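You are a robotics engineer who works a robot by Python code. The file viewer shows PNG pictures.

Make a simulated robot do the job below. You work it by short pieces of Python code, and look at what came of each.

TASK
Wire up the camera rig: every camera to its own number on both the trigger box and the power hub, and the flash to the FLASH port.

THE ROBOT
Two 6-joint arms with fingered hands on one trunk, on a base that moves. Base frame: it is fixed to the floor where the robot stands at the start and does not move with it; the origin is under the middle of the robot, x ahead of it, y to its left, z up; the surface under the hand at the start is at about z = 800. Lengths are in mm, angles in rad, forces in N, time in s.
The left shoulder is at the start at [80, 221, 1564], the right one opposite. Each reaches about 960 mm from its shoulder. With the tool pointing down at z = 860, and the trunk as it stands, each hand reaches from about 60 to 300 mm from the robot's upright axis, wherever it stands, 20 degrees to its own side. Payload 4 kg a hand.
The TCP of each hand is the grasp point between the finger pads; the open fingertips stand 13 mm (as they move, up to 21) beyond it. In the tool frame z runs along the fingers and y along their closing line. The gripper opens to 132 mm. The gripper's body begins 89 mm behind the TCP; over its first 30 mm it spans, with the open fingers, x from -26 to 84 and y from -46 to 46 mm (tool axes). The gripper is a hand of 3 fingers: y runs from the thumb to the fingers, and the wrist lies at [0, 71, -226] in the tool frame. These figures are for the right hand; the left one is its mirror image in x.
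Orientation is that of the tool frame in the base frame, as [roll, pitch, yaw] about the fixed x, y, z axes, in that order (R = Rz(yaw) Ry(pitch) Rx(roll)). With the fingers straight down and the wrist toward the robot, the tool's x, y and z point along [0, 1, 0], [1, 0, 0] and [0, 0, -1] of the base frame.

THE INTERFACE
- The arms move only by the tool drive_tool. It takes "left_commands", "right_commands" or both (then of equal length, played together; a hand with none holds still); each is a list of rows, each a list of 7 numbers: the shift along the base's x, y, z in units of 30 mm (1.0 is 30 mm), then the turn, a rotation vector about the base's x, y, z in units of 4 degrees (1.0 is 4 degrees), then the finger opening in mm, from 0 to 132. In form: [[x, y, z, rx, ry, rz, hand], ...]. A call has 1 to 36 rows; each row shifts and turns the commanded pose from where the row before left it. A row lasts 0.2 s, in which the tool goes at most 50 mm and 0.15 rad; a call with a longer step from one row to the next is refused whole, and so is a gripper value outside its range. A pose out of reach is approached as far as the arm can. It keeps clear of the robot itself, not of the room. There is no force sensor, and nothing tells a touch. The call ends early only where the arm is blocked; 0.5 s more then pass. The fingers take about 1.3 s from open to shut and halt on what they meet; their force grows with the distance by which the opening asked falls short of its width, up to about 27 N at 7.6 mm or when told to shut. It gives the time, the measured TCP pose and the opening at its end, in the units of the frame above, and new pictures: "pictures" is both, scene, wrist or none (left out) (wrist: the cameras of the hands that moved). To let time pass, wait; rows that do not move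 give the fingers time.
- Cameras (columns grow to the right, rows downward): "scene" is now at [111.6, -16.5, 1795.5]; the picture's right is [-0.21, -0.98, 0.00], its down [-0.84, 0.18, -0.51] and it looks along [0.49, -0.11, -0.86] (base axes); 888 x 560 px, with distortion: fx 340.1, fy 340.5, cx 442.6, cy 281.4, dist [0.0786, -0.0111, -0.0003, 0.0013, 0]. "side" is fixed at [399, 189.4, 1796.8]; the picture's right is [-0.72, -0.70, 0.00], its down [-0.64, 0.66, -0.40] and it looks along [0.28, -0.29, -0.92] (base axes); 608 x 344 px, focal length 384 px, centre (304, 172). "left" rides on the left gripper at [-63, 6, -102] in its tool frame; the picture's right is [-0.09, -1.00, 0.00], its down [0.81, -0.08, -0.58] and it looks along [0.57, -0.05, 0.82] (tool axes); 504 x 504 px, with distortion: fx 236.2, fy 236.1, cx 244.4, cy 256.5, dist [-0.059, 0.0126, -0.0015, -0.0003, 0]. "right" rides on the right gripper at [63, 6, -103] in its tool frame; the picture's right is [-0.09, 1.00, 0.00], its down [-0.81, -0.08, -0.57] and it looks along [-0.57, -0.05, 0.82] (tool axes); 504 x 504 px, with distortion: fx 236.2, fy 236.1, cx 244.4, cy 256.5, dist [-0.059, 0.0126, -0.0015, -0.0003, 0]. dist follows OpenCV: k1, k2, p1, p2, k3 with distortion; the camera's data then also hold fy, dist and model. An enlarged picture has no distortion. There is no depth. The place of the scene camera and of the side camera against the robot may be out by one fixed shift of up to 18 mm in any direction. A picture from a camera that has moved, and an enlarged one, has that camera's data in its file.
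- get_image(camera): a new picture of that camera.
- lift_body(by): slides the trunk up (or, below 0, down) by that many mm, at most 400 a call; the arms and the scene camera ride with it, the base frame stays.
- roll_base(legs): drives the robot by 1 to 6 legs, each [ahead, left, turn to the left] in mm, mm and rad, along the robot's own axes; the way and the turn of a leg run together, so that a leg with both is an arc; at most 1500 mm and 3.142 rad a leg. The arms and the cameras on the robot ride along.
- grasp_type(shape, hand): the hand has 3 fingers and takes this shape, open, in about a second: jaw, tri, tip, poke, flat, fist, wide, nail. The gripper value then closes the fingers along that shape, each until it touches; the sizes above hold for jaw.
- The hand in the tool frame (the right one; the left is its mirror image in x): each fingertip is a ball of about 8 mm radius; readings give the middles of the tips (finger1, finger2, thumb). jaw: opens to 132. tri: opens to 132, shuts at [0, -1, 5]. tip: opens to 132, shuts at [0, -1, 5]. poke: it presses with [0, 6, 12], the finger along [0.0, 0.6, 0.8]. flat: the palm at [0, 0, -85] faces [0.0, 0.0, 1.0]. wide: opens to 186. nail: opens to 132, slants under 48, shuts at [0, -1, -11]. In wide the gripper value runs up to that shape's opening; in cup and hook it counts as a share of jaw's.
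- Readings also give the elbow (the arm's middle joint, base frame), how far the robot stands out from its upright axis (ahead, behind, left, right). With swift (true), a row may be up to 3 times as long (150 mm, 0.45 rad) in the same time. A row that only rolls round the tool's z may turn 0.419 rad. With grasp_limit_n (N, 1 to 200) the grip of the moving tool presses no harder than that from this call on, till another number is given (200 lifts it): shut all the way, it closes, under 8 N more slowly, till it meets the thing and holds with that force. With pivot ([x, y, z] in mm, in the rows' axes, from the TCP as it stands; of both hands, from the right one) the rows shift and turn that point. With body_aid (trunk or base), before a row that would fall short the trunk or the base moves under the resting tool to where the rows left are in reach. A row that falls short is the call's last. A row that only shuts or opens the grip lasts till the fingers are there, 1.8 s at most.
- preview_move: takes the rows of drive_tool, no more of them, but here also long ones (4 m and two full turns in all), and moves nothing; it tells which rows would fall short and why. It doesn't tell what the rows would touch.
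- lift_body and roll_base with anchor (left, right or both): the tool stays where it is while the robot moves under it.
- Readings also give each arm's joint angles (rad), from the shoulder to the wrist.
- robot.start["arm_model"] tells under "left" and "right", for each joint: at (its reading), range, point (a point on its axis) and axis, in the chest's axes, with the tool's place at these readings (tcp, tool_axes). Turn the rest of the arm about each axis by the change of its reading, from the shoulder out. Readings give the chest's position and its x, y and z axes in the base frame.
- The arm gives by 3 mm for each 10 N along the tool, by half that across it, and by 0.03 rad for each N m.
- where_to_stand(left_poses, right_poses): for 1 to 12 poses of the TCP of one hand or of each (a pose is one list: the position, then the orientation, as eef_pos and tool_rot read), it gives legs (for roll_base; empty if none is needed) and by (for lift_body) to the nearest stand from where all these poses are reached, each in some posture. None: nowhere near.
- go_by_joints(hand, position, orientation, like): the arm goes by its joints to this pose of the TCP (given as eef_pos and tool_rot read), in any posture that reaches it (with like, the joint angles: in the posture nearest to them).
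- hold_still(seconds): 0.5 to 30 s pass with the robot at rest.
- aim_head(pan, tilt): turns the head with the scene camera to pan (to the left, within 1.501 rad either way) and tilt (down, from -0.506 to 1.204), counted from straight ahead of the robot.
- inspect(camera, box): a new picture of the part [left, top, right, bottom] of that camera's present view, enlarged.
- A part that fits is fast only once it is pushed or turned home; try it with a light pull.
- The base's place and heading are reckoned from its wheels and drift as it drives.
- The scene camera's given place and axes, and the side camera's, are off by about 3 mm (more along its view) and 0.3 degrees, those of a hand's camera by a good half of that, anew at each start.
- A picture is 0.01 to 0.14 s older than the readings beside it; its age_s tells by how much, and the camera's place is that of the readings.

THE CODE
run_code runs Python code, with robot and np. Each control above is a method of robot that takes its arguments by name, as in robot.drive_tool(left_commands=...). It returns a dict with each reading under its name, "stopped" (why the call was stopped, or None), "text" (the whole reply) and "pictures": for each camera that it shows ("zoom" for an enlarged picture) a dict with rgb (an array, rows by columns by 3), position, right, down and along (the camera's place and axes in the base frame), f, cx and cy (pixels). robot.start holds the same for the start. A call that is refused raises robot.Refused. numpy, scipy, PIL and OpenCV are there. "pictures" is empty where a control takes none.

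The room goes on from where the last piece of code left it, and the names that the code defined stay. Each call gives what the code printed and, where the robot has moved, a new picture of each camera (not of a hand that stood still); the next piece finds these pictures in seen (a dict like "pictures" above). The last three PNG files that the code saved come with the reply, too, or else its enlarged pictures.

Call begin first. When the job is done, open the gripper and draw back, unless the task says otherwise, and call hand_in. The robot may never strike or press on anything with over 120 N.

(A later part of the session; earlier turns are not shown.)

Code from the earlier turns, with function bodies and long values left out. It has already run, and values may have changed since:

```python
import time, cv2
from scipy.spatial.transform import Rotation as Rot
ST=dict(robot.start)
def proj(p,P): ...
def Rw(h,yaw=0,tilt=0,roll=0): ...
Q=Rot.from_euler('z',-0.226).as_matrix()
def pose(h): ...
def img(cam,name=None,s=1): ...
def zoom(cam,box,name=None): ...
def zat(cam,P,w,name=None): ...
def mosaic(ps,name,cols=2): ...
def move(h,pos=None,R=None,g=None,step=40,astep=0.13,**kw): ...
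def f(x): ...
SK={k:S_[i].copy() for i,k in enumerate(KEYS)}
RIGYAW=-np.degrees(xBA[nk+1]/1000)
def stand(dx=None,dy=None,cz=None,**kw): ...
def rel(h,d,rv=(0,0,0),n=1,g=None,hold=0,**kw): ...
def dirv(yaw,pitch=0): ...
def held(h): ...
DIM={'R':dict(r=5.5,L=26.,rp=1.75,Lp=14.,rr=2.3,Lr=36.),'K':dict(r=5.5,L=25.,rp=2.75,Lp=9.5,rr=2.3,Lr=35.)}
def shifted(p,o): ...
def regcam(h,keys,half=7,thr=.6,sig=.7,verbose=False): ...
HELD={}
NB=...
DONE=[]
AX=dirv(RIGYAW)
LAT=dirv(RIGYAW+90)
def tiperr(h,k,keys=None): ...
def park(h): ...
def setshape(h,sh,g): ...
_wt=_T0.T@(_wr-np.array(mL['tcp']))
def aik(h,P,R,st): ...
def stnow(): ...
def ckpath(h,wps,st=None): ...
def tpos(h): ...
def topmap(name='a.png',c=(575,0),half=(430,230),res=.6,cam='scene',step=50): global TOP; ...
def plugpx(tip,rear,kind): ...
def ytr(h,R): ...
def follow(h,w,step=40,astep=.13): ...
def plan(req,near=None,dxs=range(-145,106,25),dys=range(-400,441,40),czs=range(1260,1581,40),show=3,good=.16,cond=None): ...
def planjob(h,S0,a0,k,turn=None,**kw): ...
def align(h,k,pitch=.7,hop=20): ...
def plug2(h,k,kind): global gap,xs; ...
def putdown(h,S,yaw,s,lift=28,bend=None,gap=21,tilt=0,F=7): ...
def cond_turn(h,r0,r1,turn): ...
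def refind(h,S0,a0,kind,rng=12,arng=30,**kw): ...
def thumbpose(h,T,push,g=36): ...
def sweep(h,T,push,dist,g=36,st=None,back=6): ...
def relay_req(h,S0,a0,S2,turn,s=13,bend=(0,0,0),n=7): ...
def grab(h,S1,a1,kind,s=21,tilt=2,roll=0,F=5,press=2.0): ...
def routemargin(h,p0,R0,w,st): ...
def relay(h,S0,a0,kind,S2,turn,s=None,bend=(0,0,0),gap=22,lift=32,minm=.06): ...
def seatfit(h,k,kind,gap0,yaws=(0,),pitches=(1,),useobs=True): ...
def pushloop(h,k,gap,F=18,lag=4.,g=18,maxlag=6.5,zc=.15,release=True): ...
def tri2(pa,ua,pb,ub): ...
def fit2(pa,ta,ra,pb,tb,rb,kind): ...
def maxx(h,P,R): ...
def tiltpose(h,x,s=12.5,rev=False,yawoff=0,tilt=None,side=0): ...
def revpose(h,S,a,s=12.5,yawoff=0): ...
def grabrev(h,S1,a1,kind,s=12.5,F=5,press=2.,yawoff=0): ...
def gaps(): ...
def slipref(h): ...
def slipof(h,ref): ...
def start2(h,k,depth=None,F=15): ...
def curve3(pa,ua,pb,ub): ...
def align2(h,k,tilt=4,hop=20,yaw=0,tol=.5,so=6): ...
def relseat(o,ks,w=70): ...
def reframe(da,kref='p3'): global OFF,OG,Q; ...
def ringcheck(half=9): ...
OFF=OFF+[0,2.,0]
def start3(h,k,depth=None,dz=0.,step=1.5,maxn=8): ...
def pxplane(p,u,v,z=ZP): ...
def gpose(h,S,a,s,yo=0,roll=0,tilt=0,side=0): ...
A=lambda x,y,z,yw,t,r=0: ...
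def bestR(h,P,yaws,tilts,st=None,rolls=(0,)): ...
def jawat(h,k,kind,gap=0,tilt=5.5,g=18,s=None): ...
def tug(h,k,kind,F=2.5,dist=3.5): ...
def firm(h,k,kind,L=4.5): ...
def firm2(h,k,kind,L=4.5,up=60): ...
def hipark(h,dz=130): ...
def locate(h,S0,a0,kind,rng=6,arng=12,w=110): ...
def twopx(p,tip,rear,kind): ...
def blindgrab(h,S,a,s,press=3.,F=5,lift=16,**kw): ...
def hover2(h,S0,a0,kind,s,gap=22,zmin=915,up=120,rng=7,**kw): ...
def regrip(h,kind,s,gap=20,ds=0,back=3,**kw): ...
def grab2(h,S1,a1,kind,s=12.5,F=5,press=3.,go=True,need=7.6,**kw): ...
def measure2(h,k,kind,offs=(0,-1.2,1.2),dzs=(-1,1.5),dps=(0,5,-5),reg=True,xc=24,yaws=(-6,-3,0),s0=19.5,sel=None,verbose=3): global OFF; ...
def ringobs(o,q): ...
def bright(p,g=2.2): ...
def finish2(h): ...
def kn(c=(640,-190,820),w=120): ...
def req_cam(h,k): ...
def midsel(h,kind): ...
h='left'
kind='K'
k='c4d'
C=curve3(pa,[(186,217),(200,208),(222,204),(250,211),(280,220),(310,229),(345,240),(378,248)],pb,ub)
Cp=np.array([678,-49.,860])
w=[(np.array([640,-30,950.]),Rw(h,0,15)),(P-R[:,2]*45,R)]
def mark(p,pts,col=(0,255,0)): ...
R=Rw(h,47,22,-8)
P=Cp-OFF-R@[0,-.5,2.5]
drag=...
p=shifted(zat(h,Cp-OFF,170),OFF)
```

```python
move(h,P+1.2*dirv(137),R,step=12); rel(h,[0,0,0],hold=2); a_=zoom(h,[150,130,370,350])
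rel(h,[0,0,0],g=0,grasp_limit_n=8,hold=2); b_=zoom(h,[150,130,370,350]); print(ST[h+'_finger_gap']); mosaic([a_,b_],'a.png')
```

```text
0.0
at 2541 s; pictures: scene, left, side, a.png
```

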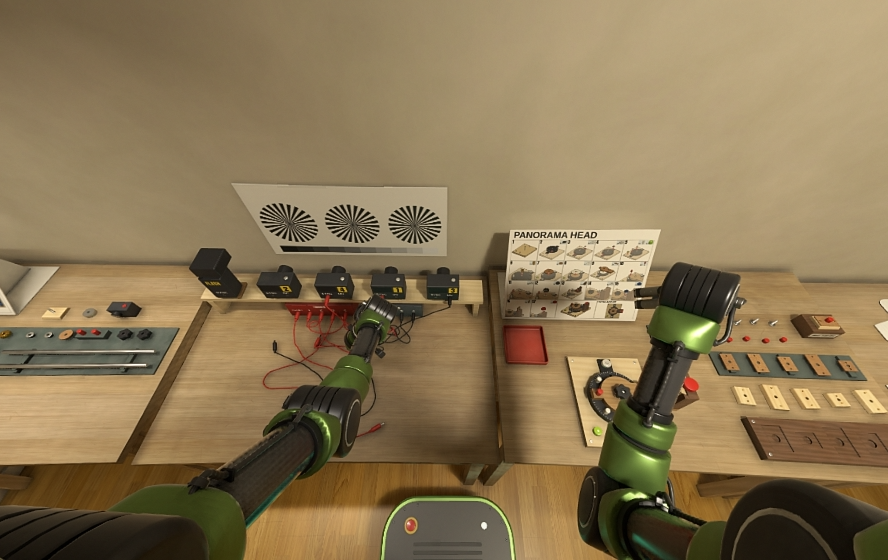

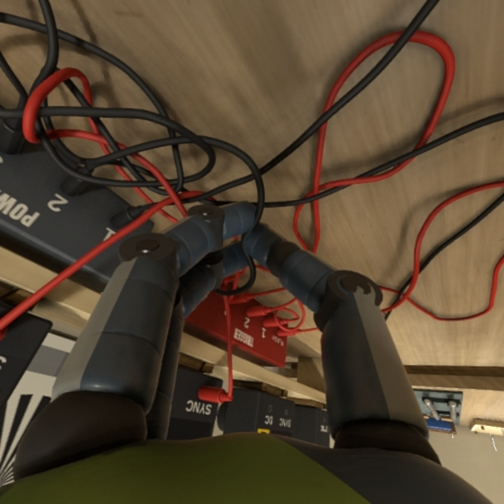

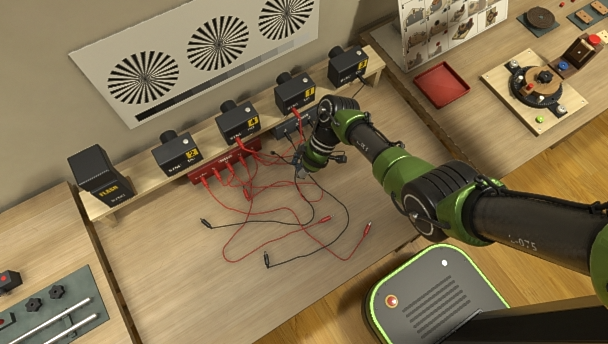

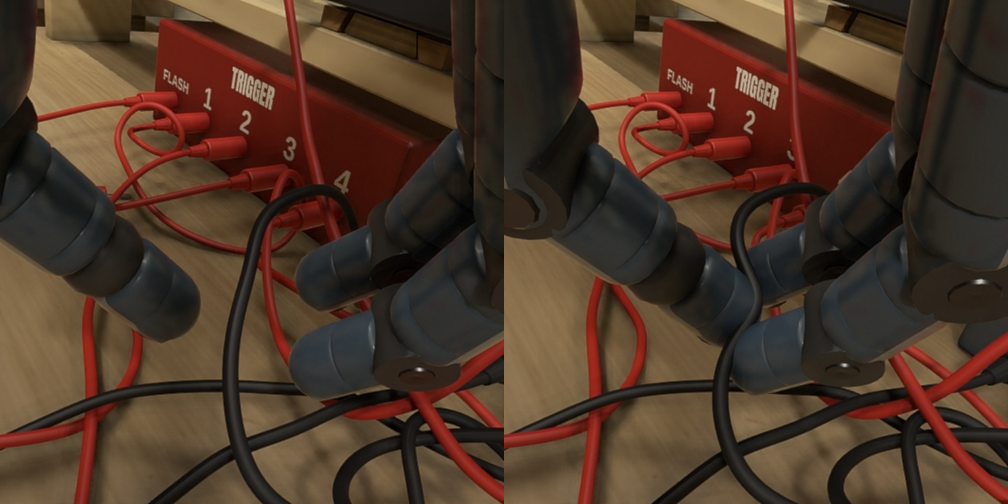

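```python
ims=[]
for a,b in [(np.array([655,-62,890.]),Rw(h,47,20,-8)),(np.array([632,-82,915.]),Rw(h,48,15,-10))]:
    move(h,a,b,step=8,astep=.05); rel(h,[0,0,0],hold=2); ims.append(kn((700,-60,860),130))
mosaic(ims,'a.png')
```

```text
at 2546 s; pictures: scene, left, side, a.png
```

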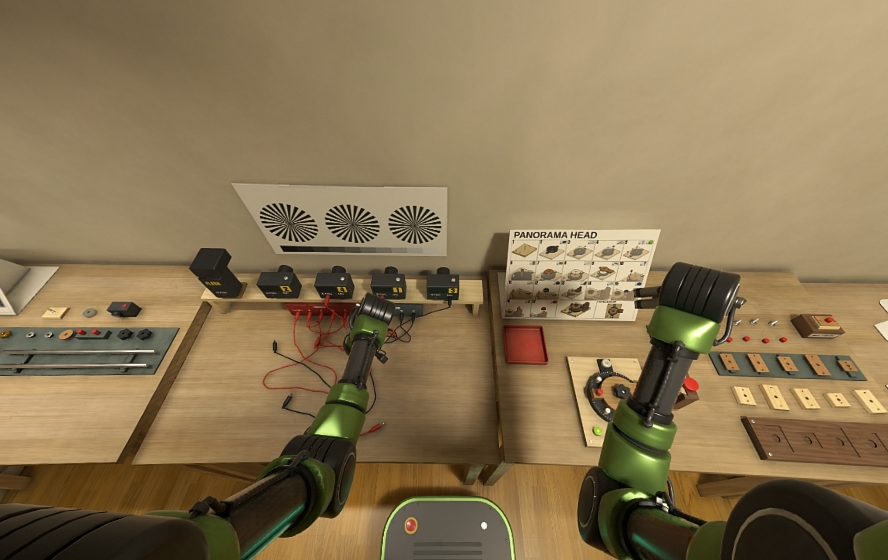

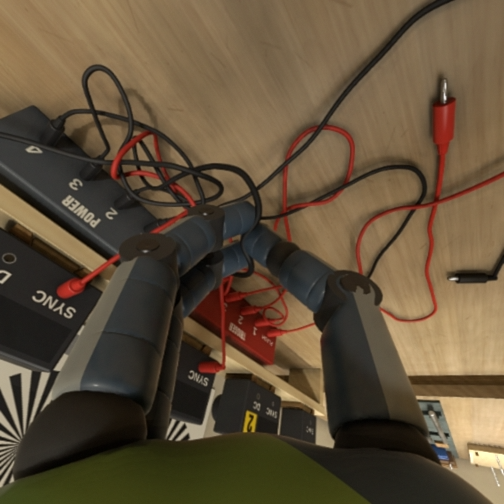

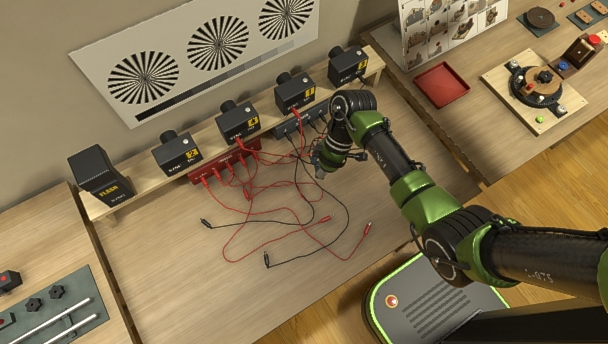

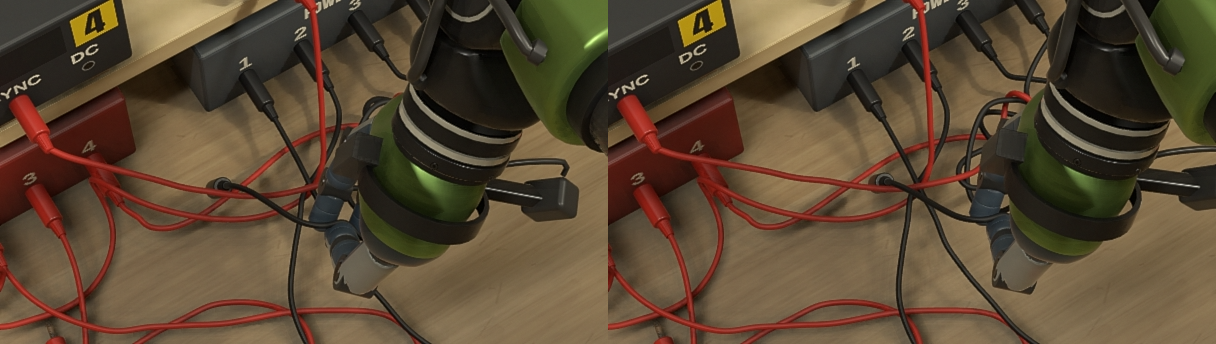

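```python
ims=[]
for a,b in [(np.array([612,-88,935.]),Rw(h,48,15,-10)),(np.array([590,-100,940.]),Rw(h,50,15,-10))]:
    move(h,a,b,step=6,astep=.05); rel(h,[0,0,0],hold=3); ims.append(kn((690,-70,860),130))
mosaic(ims,'a.png')
```

```text
at 2552 s; pictures: scene, left, side, a.png
```

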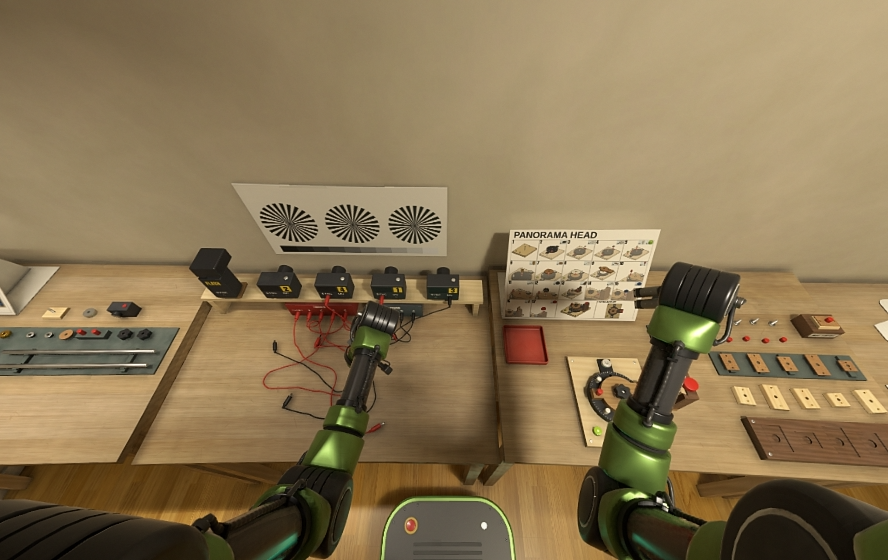

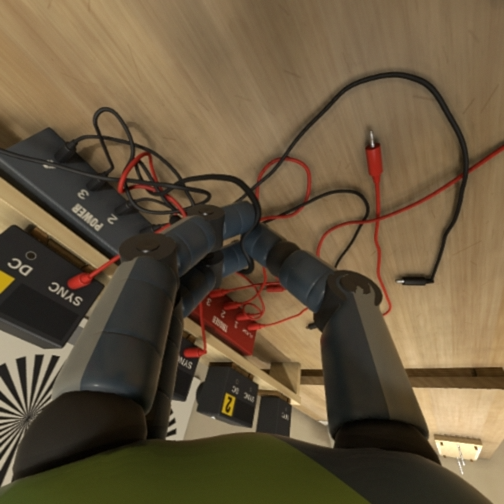

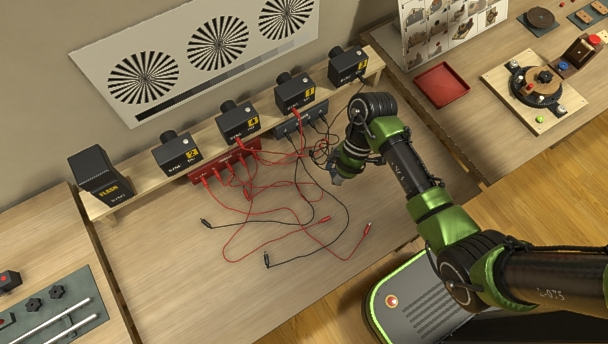

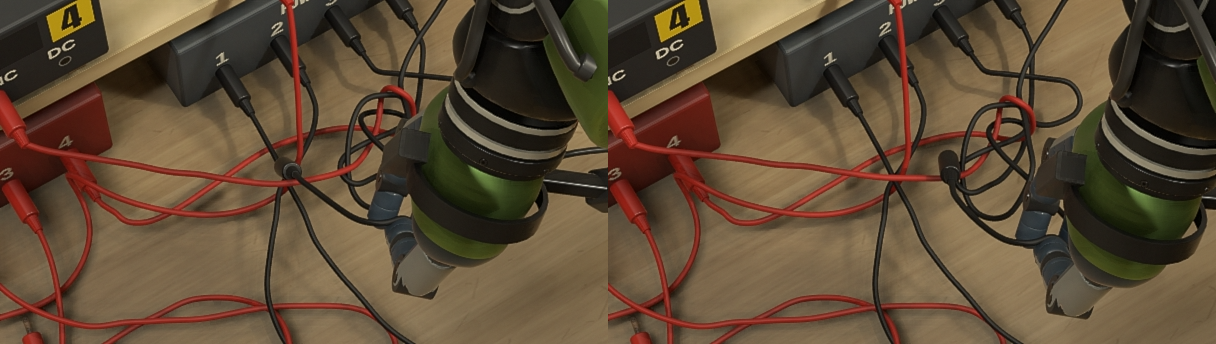

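```python
ims=[]
for a,b in [(np.array([572,-105,948.]),Rw(h,52,18,-10)),(np.array([555,-112,945.]),Rw(h,55,18,-10))]:
    move(h,a,b,step=6,astep=.05); rel(h,[0,0,0],hold=3); ims.append(kn((660,-100,860),130))
mosaic(ims,'a.png')
```

```text
at 2556 s; pictures: scene, left, side, a.png
```

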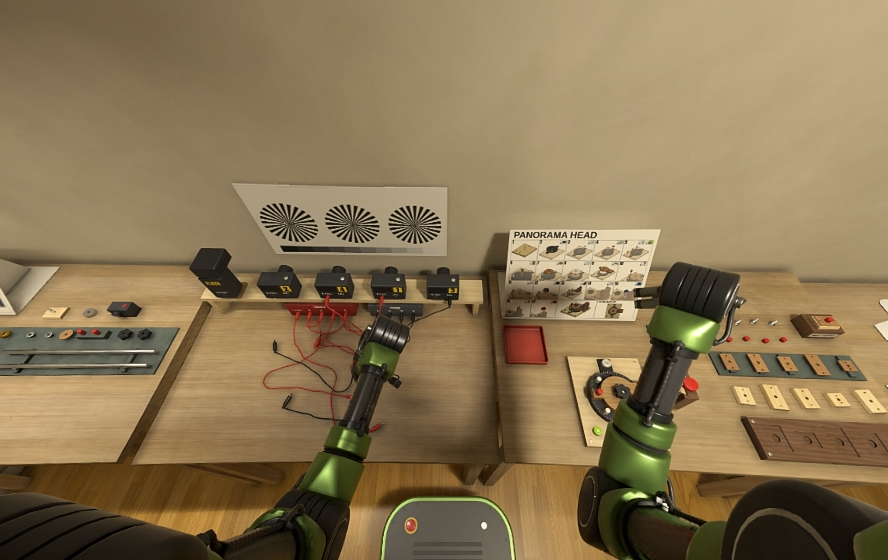

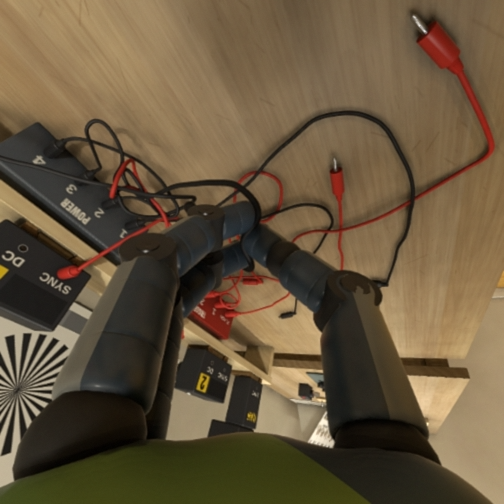

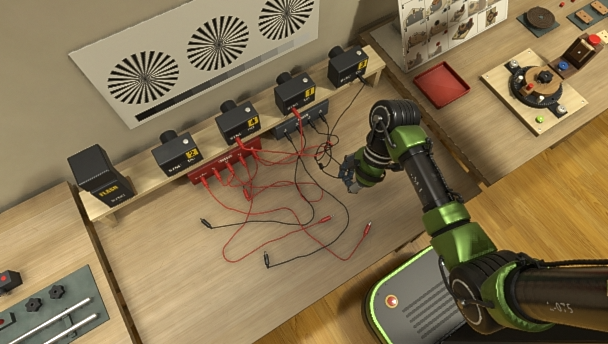

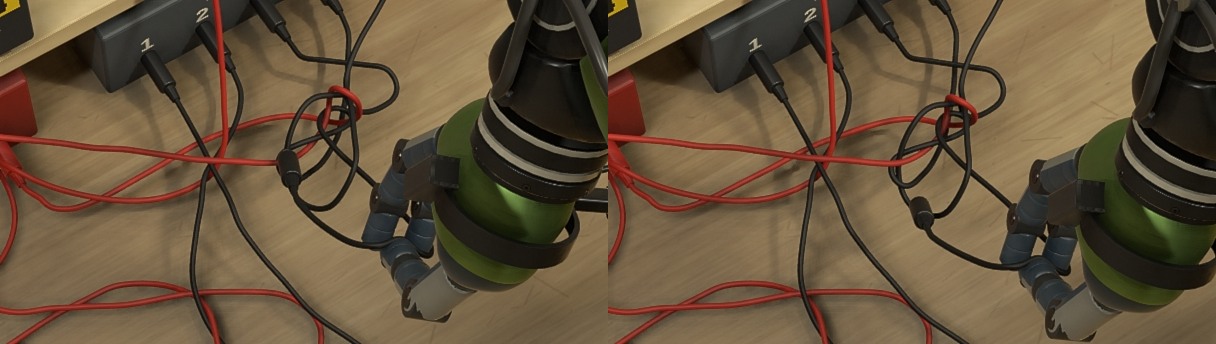

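```python
w=[(np.array([548,-170,935.]),Rw(h,62,15,-12)),(np.array([565,-235,915.]),Rw(h,75,10,-14)),(np.array([560,-255,870.]),Rw(h,80,8,-12))]
print(ckpath(h,w+[(np.array([555,-270,818.]),Rw(h,82,0,-10))]))
```

```text
(-0.02, array([-0.39,  0.35,  0.  ,  0.78,  0.13, -1.64,  0.23]))
at 2556 s; pictures: none, as the robot has not moved
```

```python
for yw,rl in [(70,-12),(70,-18),(80,-20),(60,-12)]:
    w=[(np.array([548,-170,935.]),Rw(h,58,15,-14)),(np.array([565,-235,915.]),Rw(h,yw-5,10,rl)),(np.array([560,-255,870.]),Rw(h,yw,8,rl)),(np.array([555,-268,820.]),Rw(h,yw,0,rl))]
    print(yw,rl,[ckpath(h,w[:i+1])[0] for i in range(4)],[round(aik(h,a,b,stnow())[0],2) for a,b in w])
```

```text
70 -12 [0.02, 0.01, 0.01, 0.01] [np.float64(0.03), np.float64(0.02), np.float64(0.16), np.float64(0.24)]
70 -18 [0.02, 0.02, 0.02, 0.02] [np.float64(0.03), np.float64(0.1), np.float64(0.24), np.float64(0.32)]
80 -20 [0.02, 0.02, 0.02, 0.02] [np.float64(0.03), np.float64(0.12), np.float64(0.26), np.float64(0.34)]
60 -12 [0.02, 0.02, 0.02, 0.02] [np.float64(0.03), np.float64(0.05), np.float64(0.17), np.float64(0.24)]
at 2556 s; pictures: none, as the robot has not moved
```

```python
yw,rl=72,-18
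w=[(np.array([550,-170,928.]),Rw(h,58,15,-17)),(np.array([565,-235,912.]),Rw(h,yw-5,10,rl)),(np.array([560,-255,875.]),Rw(h,yw,8,rl))]
ims=[]
for a,b in w: move(h,a,b,step=10,astep=.06)
rel(h,[0,0,0],hold=3); mosaic([kn((600,-190,830),150),zat('scene',np.array([600,-200,830.]),130)],'a.png')
```

```text
at 2563 s; pictures: scene, left, side, a.png
```

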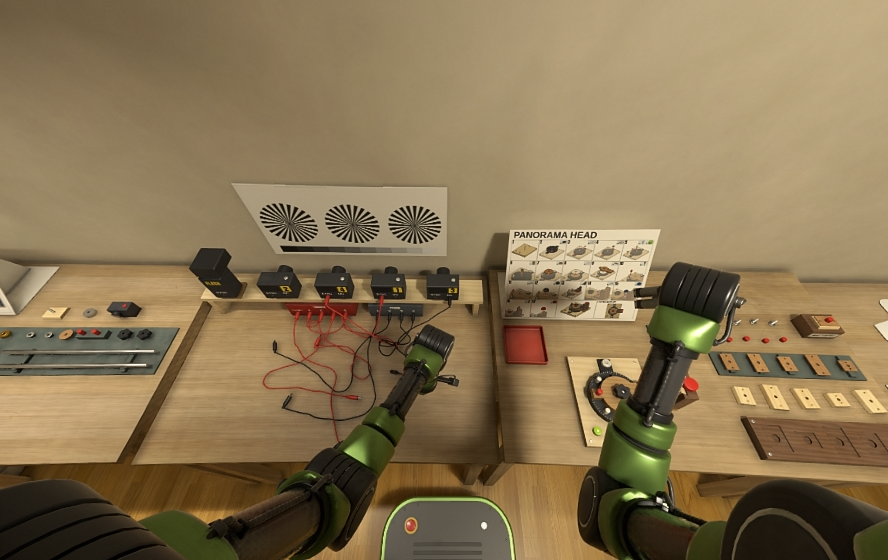

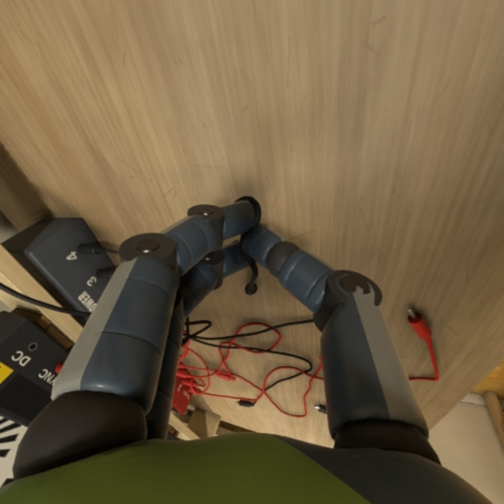

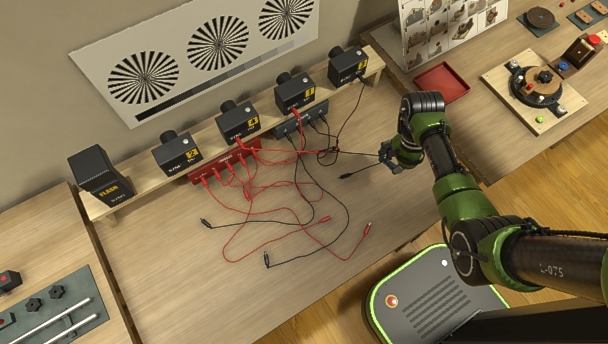

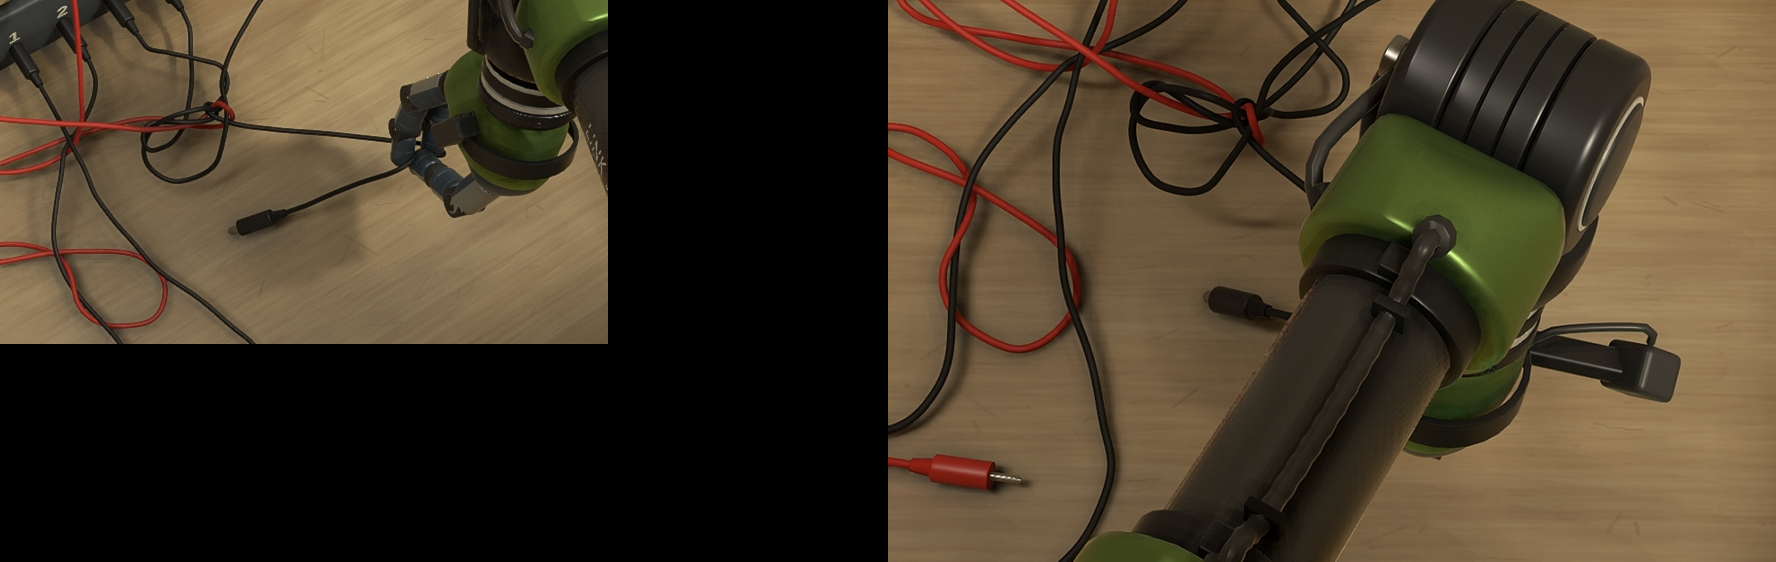

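```python
move(h,np.array([580,-250,850.]),Rw(h,78,4,-12),step=8); move(h,np.array([588,-252,818.]),Rw(h,85,0,-8),step=8); rel(h,[0,0,0],hold=2)
rel(h,[0,0,0],g=14,hold=2); rel(h,[0,0,6],g=26,hold=2); a_=img(h); rel(h,[-5,0,45],n=4,hold=2)
move(h,np.array([540,-200,930.]),Rw(h,40,10,-10)); move(h,np.array([520,-20,1000.]),Rw(h,0,25)); park(h)
topmap('a.png'); mosaic([zat('scene',np.array([670,-160,820.]),110),a_],'b.png')
```

```text
at 2577 s; pictures: scene, left, side, a.png, b.png
```

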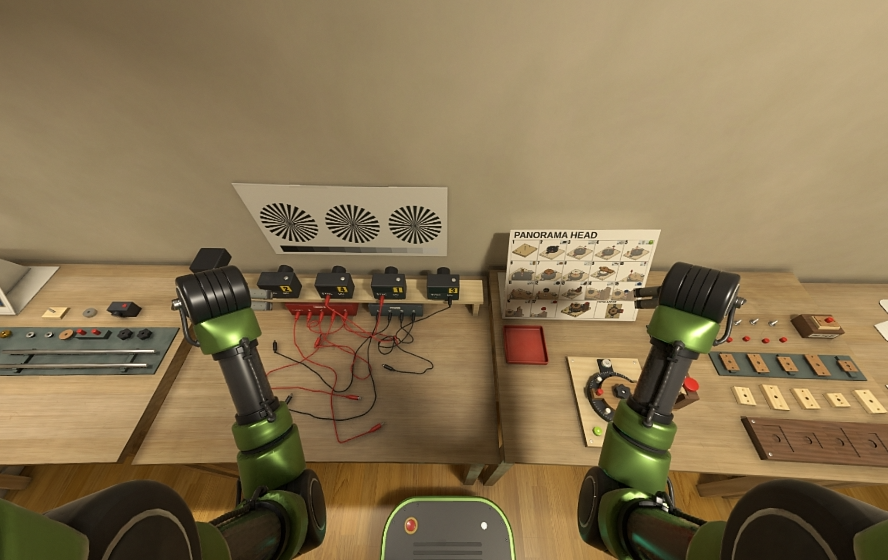

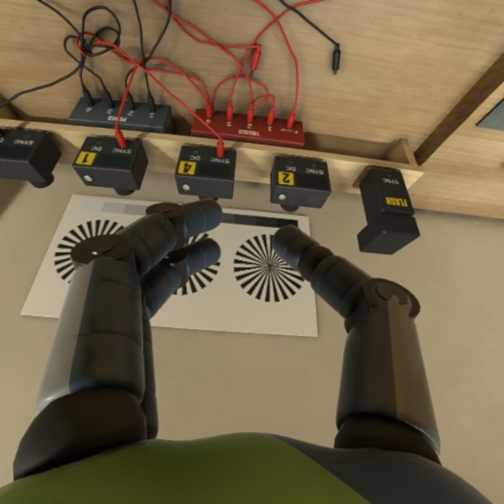

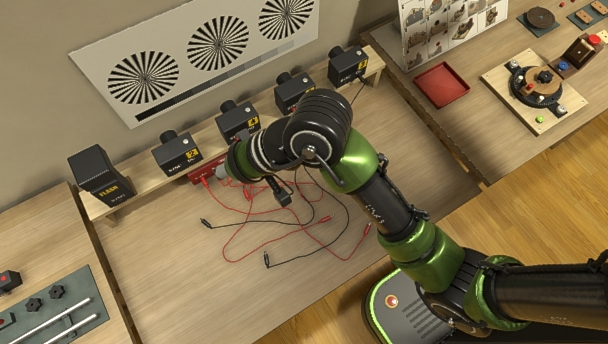

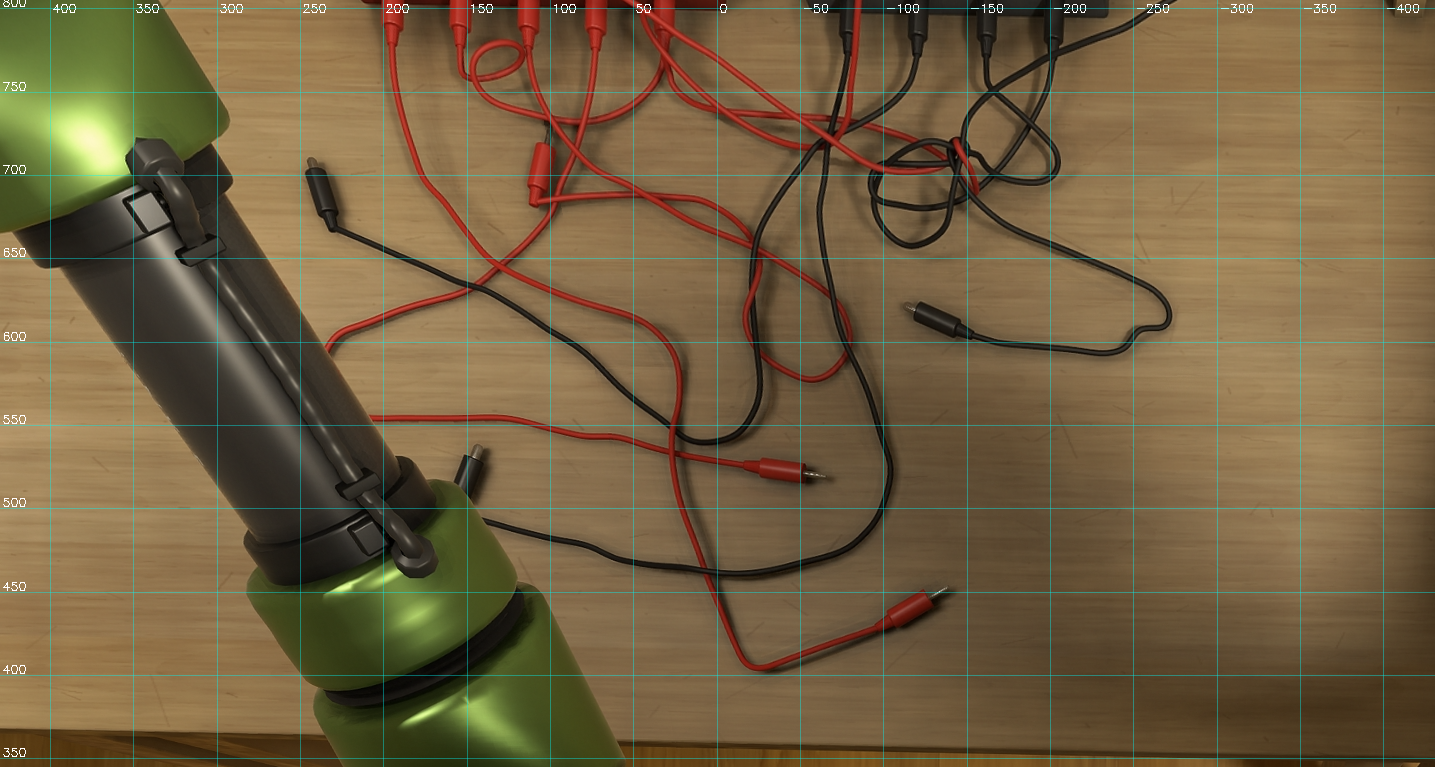

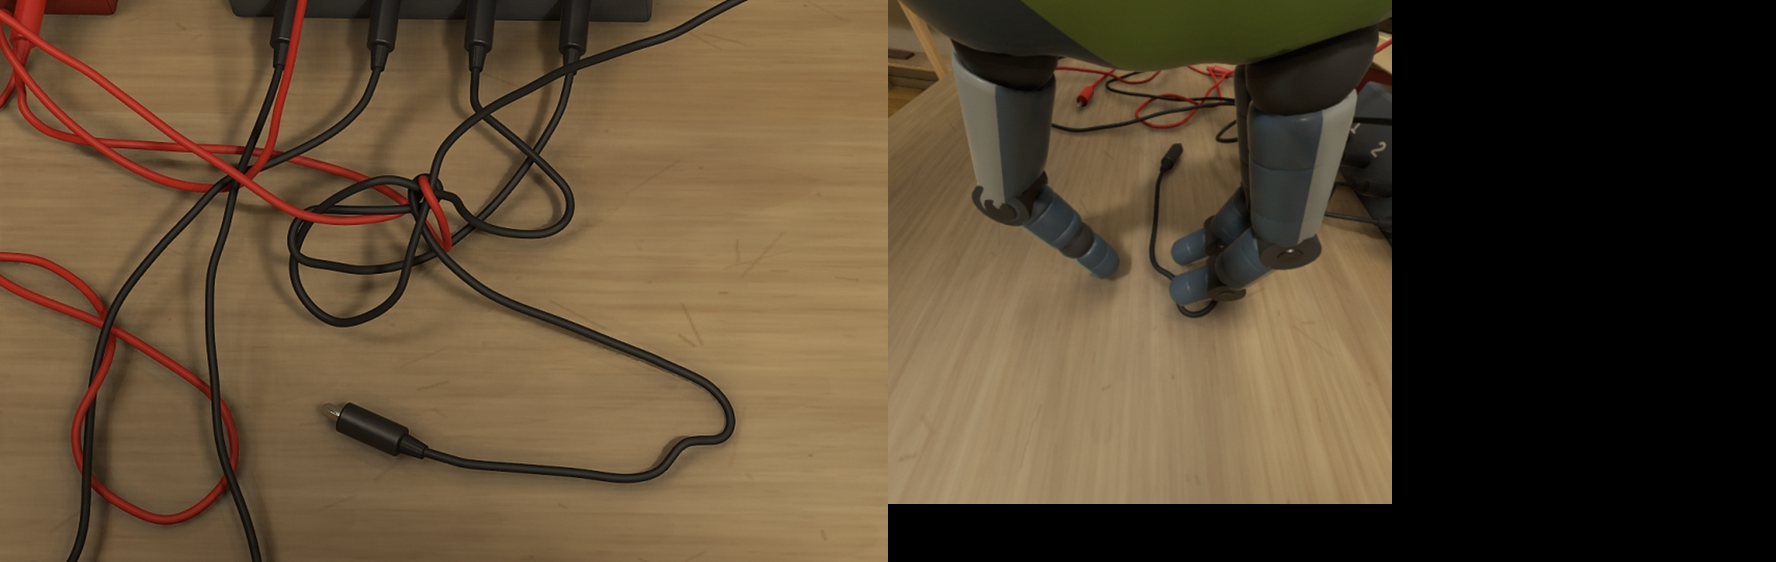

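```python
move(h,np.array([690,15,975.]),Rw(h,-5,3)); rel(h,[0,0,0],hold=3)
L=[tpos(h)]; L2=[pose(h)[0]]
for i in range(10):
    rel(h,[1.,0,0],n=1,hold=2); L.append(tpos(h)); L2.append(pose(h)[0])
print((np.array(L)-L[0]-np.arange(11)[:,None]*[1,0,0]).round(2).T); print((np.array(L2)-L[0]-np.arange(11)[:,None]*[1,0,0]).round(2).T)
L=[tpos(h)]
for i in range(6):
    rel(h,[0,0,0],n=1,hold=2); L.append(tpos(h))
print((np.array(L)-L[0]).round(2).T)
L=[tpos(h)]
for i in range(8):
    rel(h,[.3,0,0],n=1,hold=2); L.append(tpos(h))
print((np.array(L)-L[0]).round(2).T)
```

```text
[[ 0.    0.72  0.85 -0.14  0.17  0.21  1.15 -0.1   0.36  0.2  -0.95]
 [ 0.    0.07 -1.07 -1.28 -0.39 -0.18 -0.98 -0.58 -0.04 -0.04  0.13]
 [ 0.    0.12  0.51  0.96  1.16  0.01  1.58  0.78  0.96  1.    0.99]]
[[-0.48  1.43  0.67 -0.29  0.2   0.18  1.38 -0.42  0.45  0.44 -0.7 ]
 [-0.43 -0.96 -1.52 -1.72 -0.64  0.01 -0.58 -0.26 -0.74 -0.19 -0.02]
 [ 1.1   0.4   0.9   1.3   0.3  -0.    1.6   0.5   1.4   1.2   1.2 ]]
[[ 0.   -0.11 -0.16 -0.21 -0.16 -0.21 -0.21]
 [ 0.    0.26  0.25  0.24  0.25  0.24  0.24]
 [ 0.    1.56  1.56  1.56  1.56  1.56  1.56]]
[[ 0.    0.    2.75  2.75  2.55  2.4   2.4   4.22  4.33]
 [ 0.    0.   -0.02  0.03  0.41  0.17  0.17 -1.07 -1.05]
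 [ 0.    0.   -1.62 -1.51 -0.88 -0.94 -0.89 -1.54 -1.43]]
at 2598 s; pictures: scene, left, side, 4030_zoom.png, 4032_zoom.png, 4034_zoom.png
```

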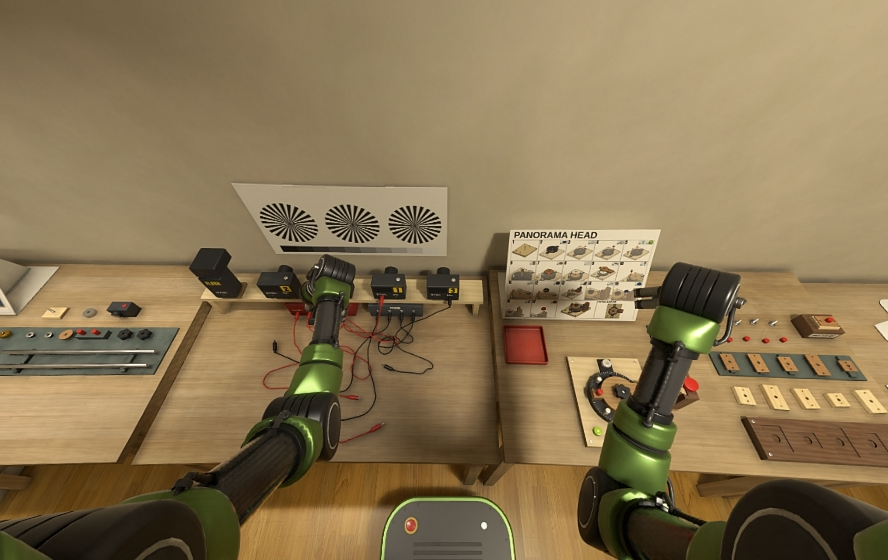

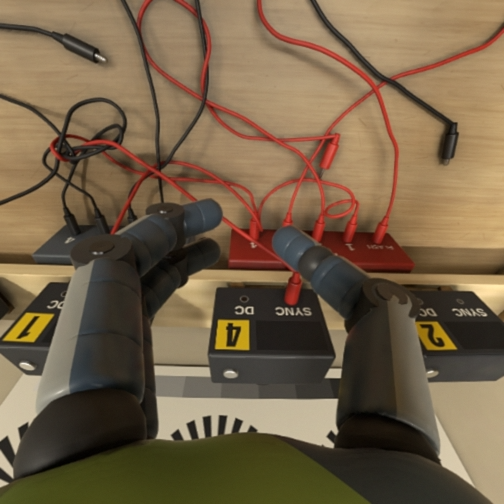

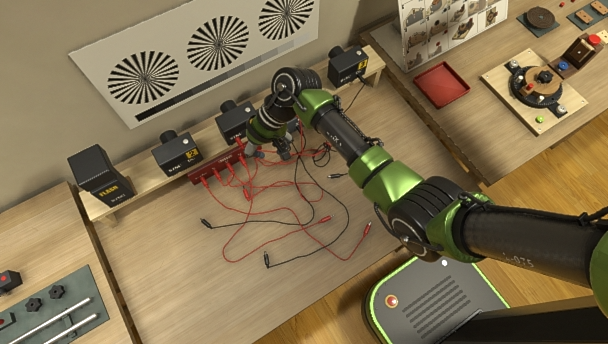

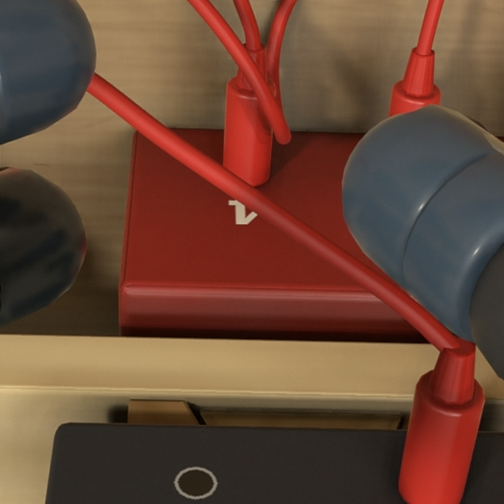

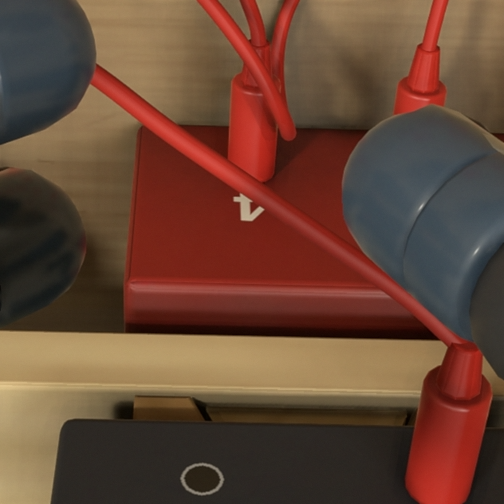

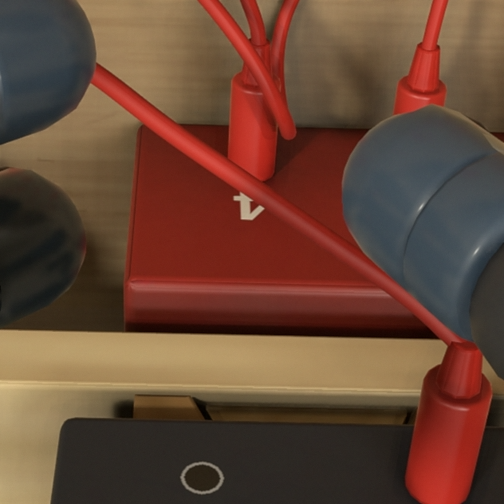

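```python
print(_wt,ST[h+'_joint angles'])
def wristvec(h):
    R=pose(h)[1]; w=np.array(_wt,float)
    if h=='right': w=w*[-1,1,1]
    return R@w
def wrot(h,rv,n=1,hold=2):
    """turn about the wrist centre; rv in degrees, frame G"""
    return rel(h,[0,0,0],rv,n=n,hold=hold,pivot=[float(v) for v in Q@wristvec(h)])
rel(h,[-12,0,0],n=2,hold=4); L=[tpos(h)]; J=[ST[h+'_joint angles']]
for i in range(10):
    wrot(h,[0,-.25,0]); L.append(tpos(h)); J.append(ST[h+'_joint angles'])
print((np.array(L)-L[0]).round(2).T); print(np.round(np.array(J)-J[0],4).T.tolist()); mosaic([img(h)],'a.png')
```

```text
[  -0.01   70.7  -225.62] [0.077, 0.387, 0.0, 1.171, -0.691, -1.412, -1.651]
[[ 0.    1.38  1.31  2.77  2.65  5.82  5.76  6.2   6.09  6.56  9.94]
 [ 0.   -1.91 -1.73 -1.46 -1.6  -1.03 -0.99 -1.24 -1.26 -2.1  -2.58]
 [ 0.   -0.01 -0.19  0.26  0.2  -0.61 -0.61  0.13 -0.08 -0.23  0.21]]
[[0.0, -0.002, -0.002, 0.0, -0.002, -0.002, -0.002, -0.002, -0.002, -0.002, -0.004], [0.0, -0.002, -0.002, -0.002, -0.002, 0.0, 0.0, -0.002, -0.002, -0.004, -0.002], [0.0, 0.0, 0.0, 0.0, 0.0, 0.0, 0.0, 0.0, 0.0, 0.0, 0.0], [0.0, 0.002, 0.002, 0.002, 0.002, 0.0, 0.0, 0.0, 0.0, 0.002, 0.0], [0.0, 0.0, 0.0, 0.0, 0.0, -0.002, -0.002, -0.002, -0.002, -0.002, -0.004], [0.0, 0.005, 0.005, 0.012, 0.012, 0.018, 0.018, 0.025, 0.025, 0.03, 0.035], [0.0, 0.007, 0.007, 0.01, 0.01, 0.017, 0.017, 0.023, 0.023, 0.028, 0.033]]
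at 2606 s; pictures: scene, side, a.png
```

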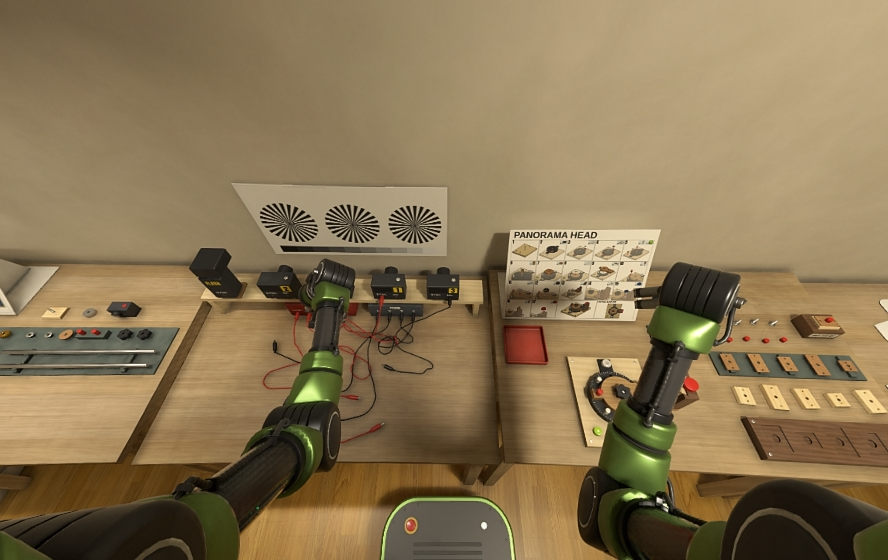

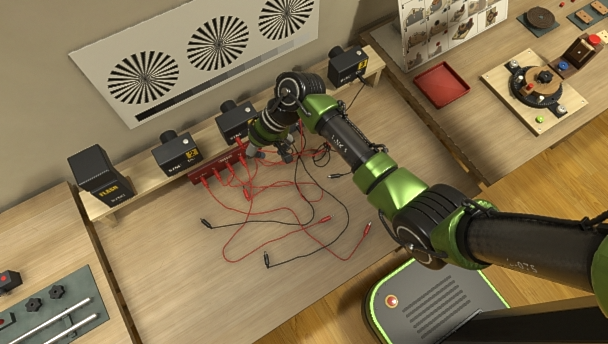

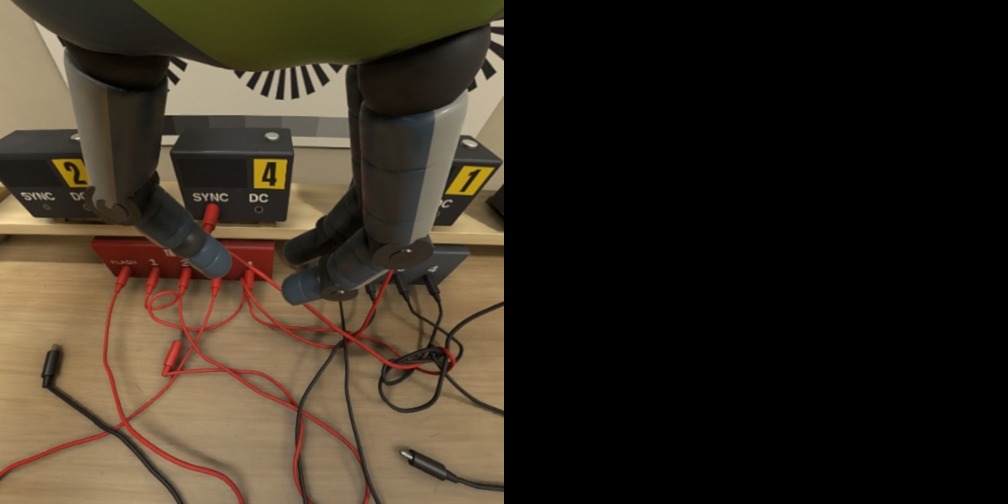

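```python
def tipat(h,k,o):
    p=zoom(h,[200,200,300,300]); H=HELD[h]; d=p['tR']@H['d']; e=p['tp']+o+p['tR']@H['S']+DIM[H['kind']]['Lp']*d-SK[k]
    return np.array([e@AX,e@LAT,e[2]])
def rigv(e): return e[0]*AX+e[1]*LAT+np.array([0,0,e[2]])
def align3(h,k,tilt=2,so=8):
    e,a,ks,tp,tR=tiperr(h,k); H=HELD[h]; kind=H['kind']; y0,t0,r0=ytr(h,tR)
    R1=Rw(h,y0+RIGYAW-a[0],tilt,r0); d1=R1@H['d']; R1=Rw(h,y0+RIGYAW-a[0]+(RIGYAW-np.degrees(np.arctan2(d1[1],d1[0]))),tilt,r0)
    rv=np.degrees(Rot.from_matrix(R1@tR.T).as_rotvec()); print('align',e,a,'hand',np.round(ytr(h,R1),1))
    tl=H['S']+DIM[kind]['Lp']*H['d']; dT=R1@tl-tR@tl
    rel(h,rigv(np.array([-so,0,0])-e)-dT,rv,n=5,hold=2)
def start4(h,k,depth=5.,zb=.2,dz=.1,pre=(-6.3,-4.6),pecks=(-1.5,-.2,1.1,2.4,3.8,5.2,6.4,7.4)):
    c=np.zeros(3); B=[]; O=[]; log=[]
    def sample(reg):
        if reg:
            o,ks=regcam(h,[k]+[n for n in NB[k] if n not in DONE])
            if k in ks or not O: O.append(o)
        e=tipat(h,k,np.mean(O,0)); B.append(e-c); return e
    def go(t):
        nonlocal c
        d=np.array(t,float)-c-np.mean(B,0); rel(h,rigv(d),n=2 if np.linalg.norm(d)>2.5 else 1,hold=2); c=c+d
    e=sample(True); print('pre',e)
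    if np.hypot(e[1],e[2])>2: go([pre[0]-1.5,0,zb]); B.clear(); print('pre',sample(True))
    for x in pre: go([x,0,zb]); print('pre',sample(x<-5))
    ref=slipref(h); ims=[ref[0]]; g0=ST[h+'_finger_gap']; dp=sl=0
    for x in pecks:
        go([x,0,zb+dz*max(0,x-1.5)]); e=tipat(h,k,np.mean(O,0)); sl,q,p=slipof(h,ref); dp=e[0]-sl; g=ST[h+'_finger_gap']
        if e[0]<-.3: B.append(e-c)
        log.append('%.1f:[%.1f %.1f %.1f] s%.1f g%.1f'%(x,*e,sl,g)); ims.append(p)
        if not held(h): print('LOST'); break
        if dp>depth or sl>1.3 or x-e[0]>3: break
        if dp<1.5 and e[0]>0 and (sl>.55 or g<g0-.7): print('touching the rim'); break
    print(' | '.join(log)); return dp,sl,ims
S0,a0=plugpx((906,305),(972,336),kind); print(S0,a0)
S1,a1,im=hover2(h,S0,a0,kind,19,gap=20,up=110,tilt=2)
```

```text
[ 620.11 -124.55] 64.84069808396828
path -0.39 [-0.16  0.61  0.    0.42 -0.21 -1.72 -0.22]
Traceback (most recent call last):
  File "code318", line 35, in <module>
    S1,a1,im=hover2(h,S0,a0,kind,19,gap=20,up=110,tilt=2)
             ~~~~~~^^^^^^^^^^^^^^^^^^^^^^^^^^^^^^^^^^^^^^
  File "code248", line 3, in hover2
    if m<0.0: raise Exception('path not in reach')
              ^^^^^^^^^^^^^^^^^^^^^^^^^^^^^^^^^^^^
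Exception: path not in reach
at 2606 s; pictures: none, as the robot has not moved
```

```python
for rl in (0,4):
    P,R=gpose(h,S0,a0,19,tilt=2,roll=-rl)
    way=[(P+[0,0,40],R),A(600,-60,840,45,0),A(625,10,840,10,2)]
    st,m=plan([(h,P,R)]+[(h,a,b) for a,b in way],czs=range(1440,1581,20),dxs=(30,55,80,105))
    plan([(h,P,R)]+[(h,a,b) for a,b in way]+req_cam(h,k),czs=range(1440,1581,20),dxs=(30,55,80,105))
```

```text
plan [(0.03, [105, -400, 1520]), (0.03, [105, -400, 1540]), (0.01, [105, -360, 1520])]
plan [(0.02, [105, -400, 1520]), (0.01, [105, -360, 1520]), (0.0, [105, -320, 1520])]
plan [(0.02, [105, -400, 1520]), (-0.0, [105, -360, 1520]), (-0.03, [80, -400, 1500])]
plan [(0.02, [105, -400, 1520]), (-0.0, [105, -360, 1520]), (-0.03, [80, -400, 1500])]
at 2606 s; pictures: none, as the robot has not moved
```

```python
P,R=gpose(h,S0,a0,19,tilt=2)
plan([(h,P,R)],czs=range(1440,1621,20)); plan([(h,P,R),(h,P+[0,0,40],R)],czs=range(1440,1621,20))
for st in [(105,-400,1530),(105,-320,1540),(105,-240,1550),(105,-160,1550),(105,-80,1540)]:
    print(st,[round(float(aik(h,a,b,st)[0]),2) for a,b in [(P,R),(P+[0,0,40],R),(P+[0,0,40],Rw(h,65,2,-8)),A(600,-60,840,45,0,-8),A(625,10,840,10,2)]],aik(h,P,R,st)[1])
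Pr,Rr_=gpose('right',S0,a0,19,tilt=2); plan([('right',Pr,Rr_),('right',Pr+[0,0,60],Rr_)]); plan(req_cam('right',k)+[('right',Pr,Rr_),('right',Pr+[0,0,60],Rr_)])
```

```text
plan [(0.15, [105, -400, 1520]), (0.14, [105, -360, 1520]), (0.12, [105, -320, 1520])]
plan [(0.03, [105, -400, 1520]), (0.03, [105, -400, 1540]), (0.01, [105, -360, 1520])]
(105, -400, 1530) [0.1, 0.07, 0.14, 0.3, 0.39] [-0.    0.48  0.    0.61 -0.31 -1.75 -0.37]
(105, -320, 1540) [-0.04, 0.09, 0.14, 0.25, 0.4] [-0.16  0.59  0.    0.38 -0.21 -1.67 -0.21]
(105, -240, 1550) [-0.29, 0.05, 0.19, 0.22, 0.37] None
(105, -160, 1550) [-0.4, -0.26, 0.15, 0.2, 0.32] None
(105, -80, 1540) [-0.51, -0.38, -0.21, 0.19, 0.27] None
plan [(0.18, [80, -280, 1460]), (0.23, [105, -280, 1460]), (0.19, [80, -320, 1420])]
plan [(0.17, [105, 160, 1500]), (0.16, [80, 160, 1460]), (0.15, [105, 160, 1460])]
at 2606 s; pictures: none, as the robot has not moved
```

```python
move(h,np.array([620,60,1060.]),Rw(h,0,25)); park('left'); h='right'
stand(103,160,1500); print(ringcheck())
S1,a1,im=hover2(h,S0,a0,kind,19,gap=20,up=110,tilt=2)
```

```text
base [ 98.47 166.17   0.01] chest [ 103.08  165.85 1499.6 ]
{} slope None
{}
path 0.17 [ 0.17 -0.    0.    1.39 -0.24 -0.69 -2.73]
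found [ 621.68 -130.21  806.1 ] 66.4 0.62 edges [0.92]
at 2622 s; pictures: scene, right, left, side, a.png
```

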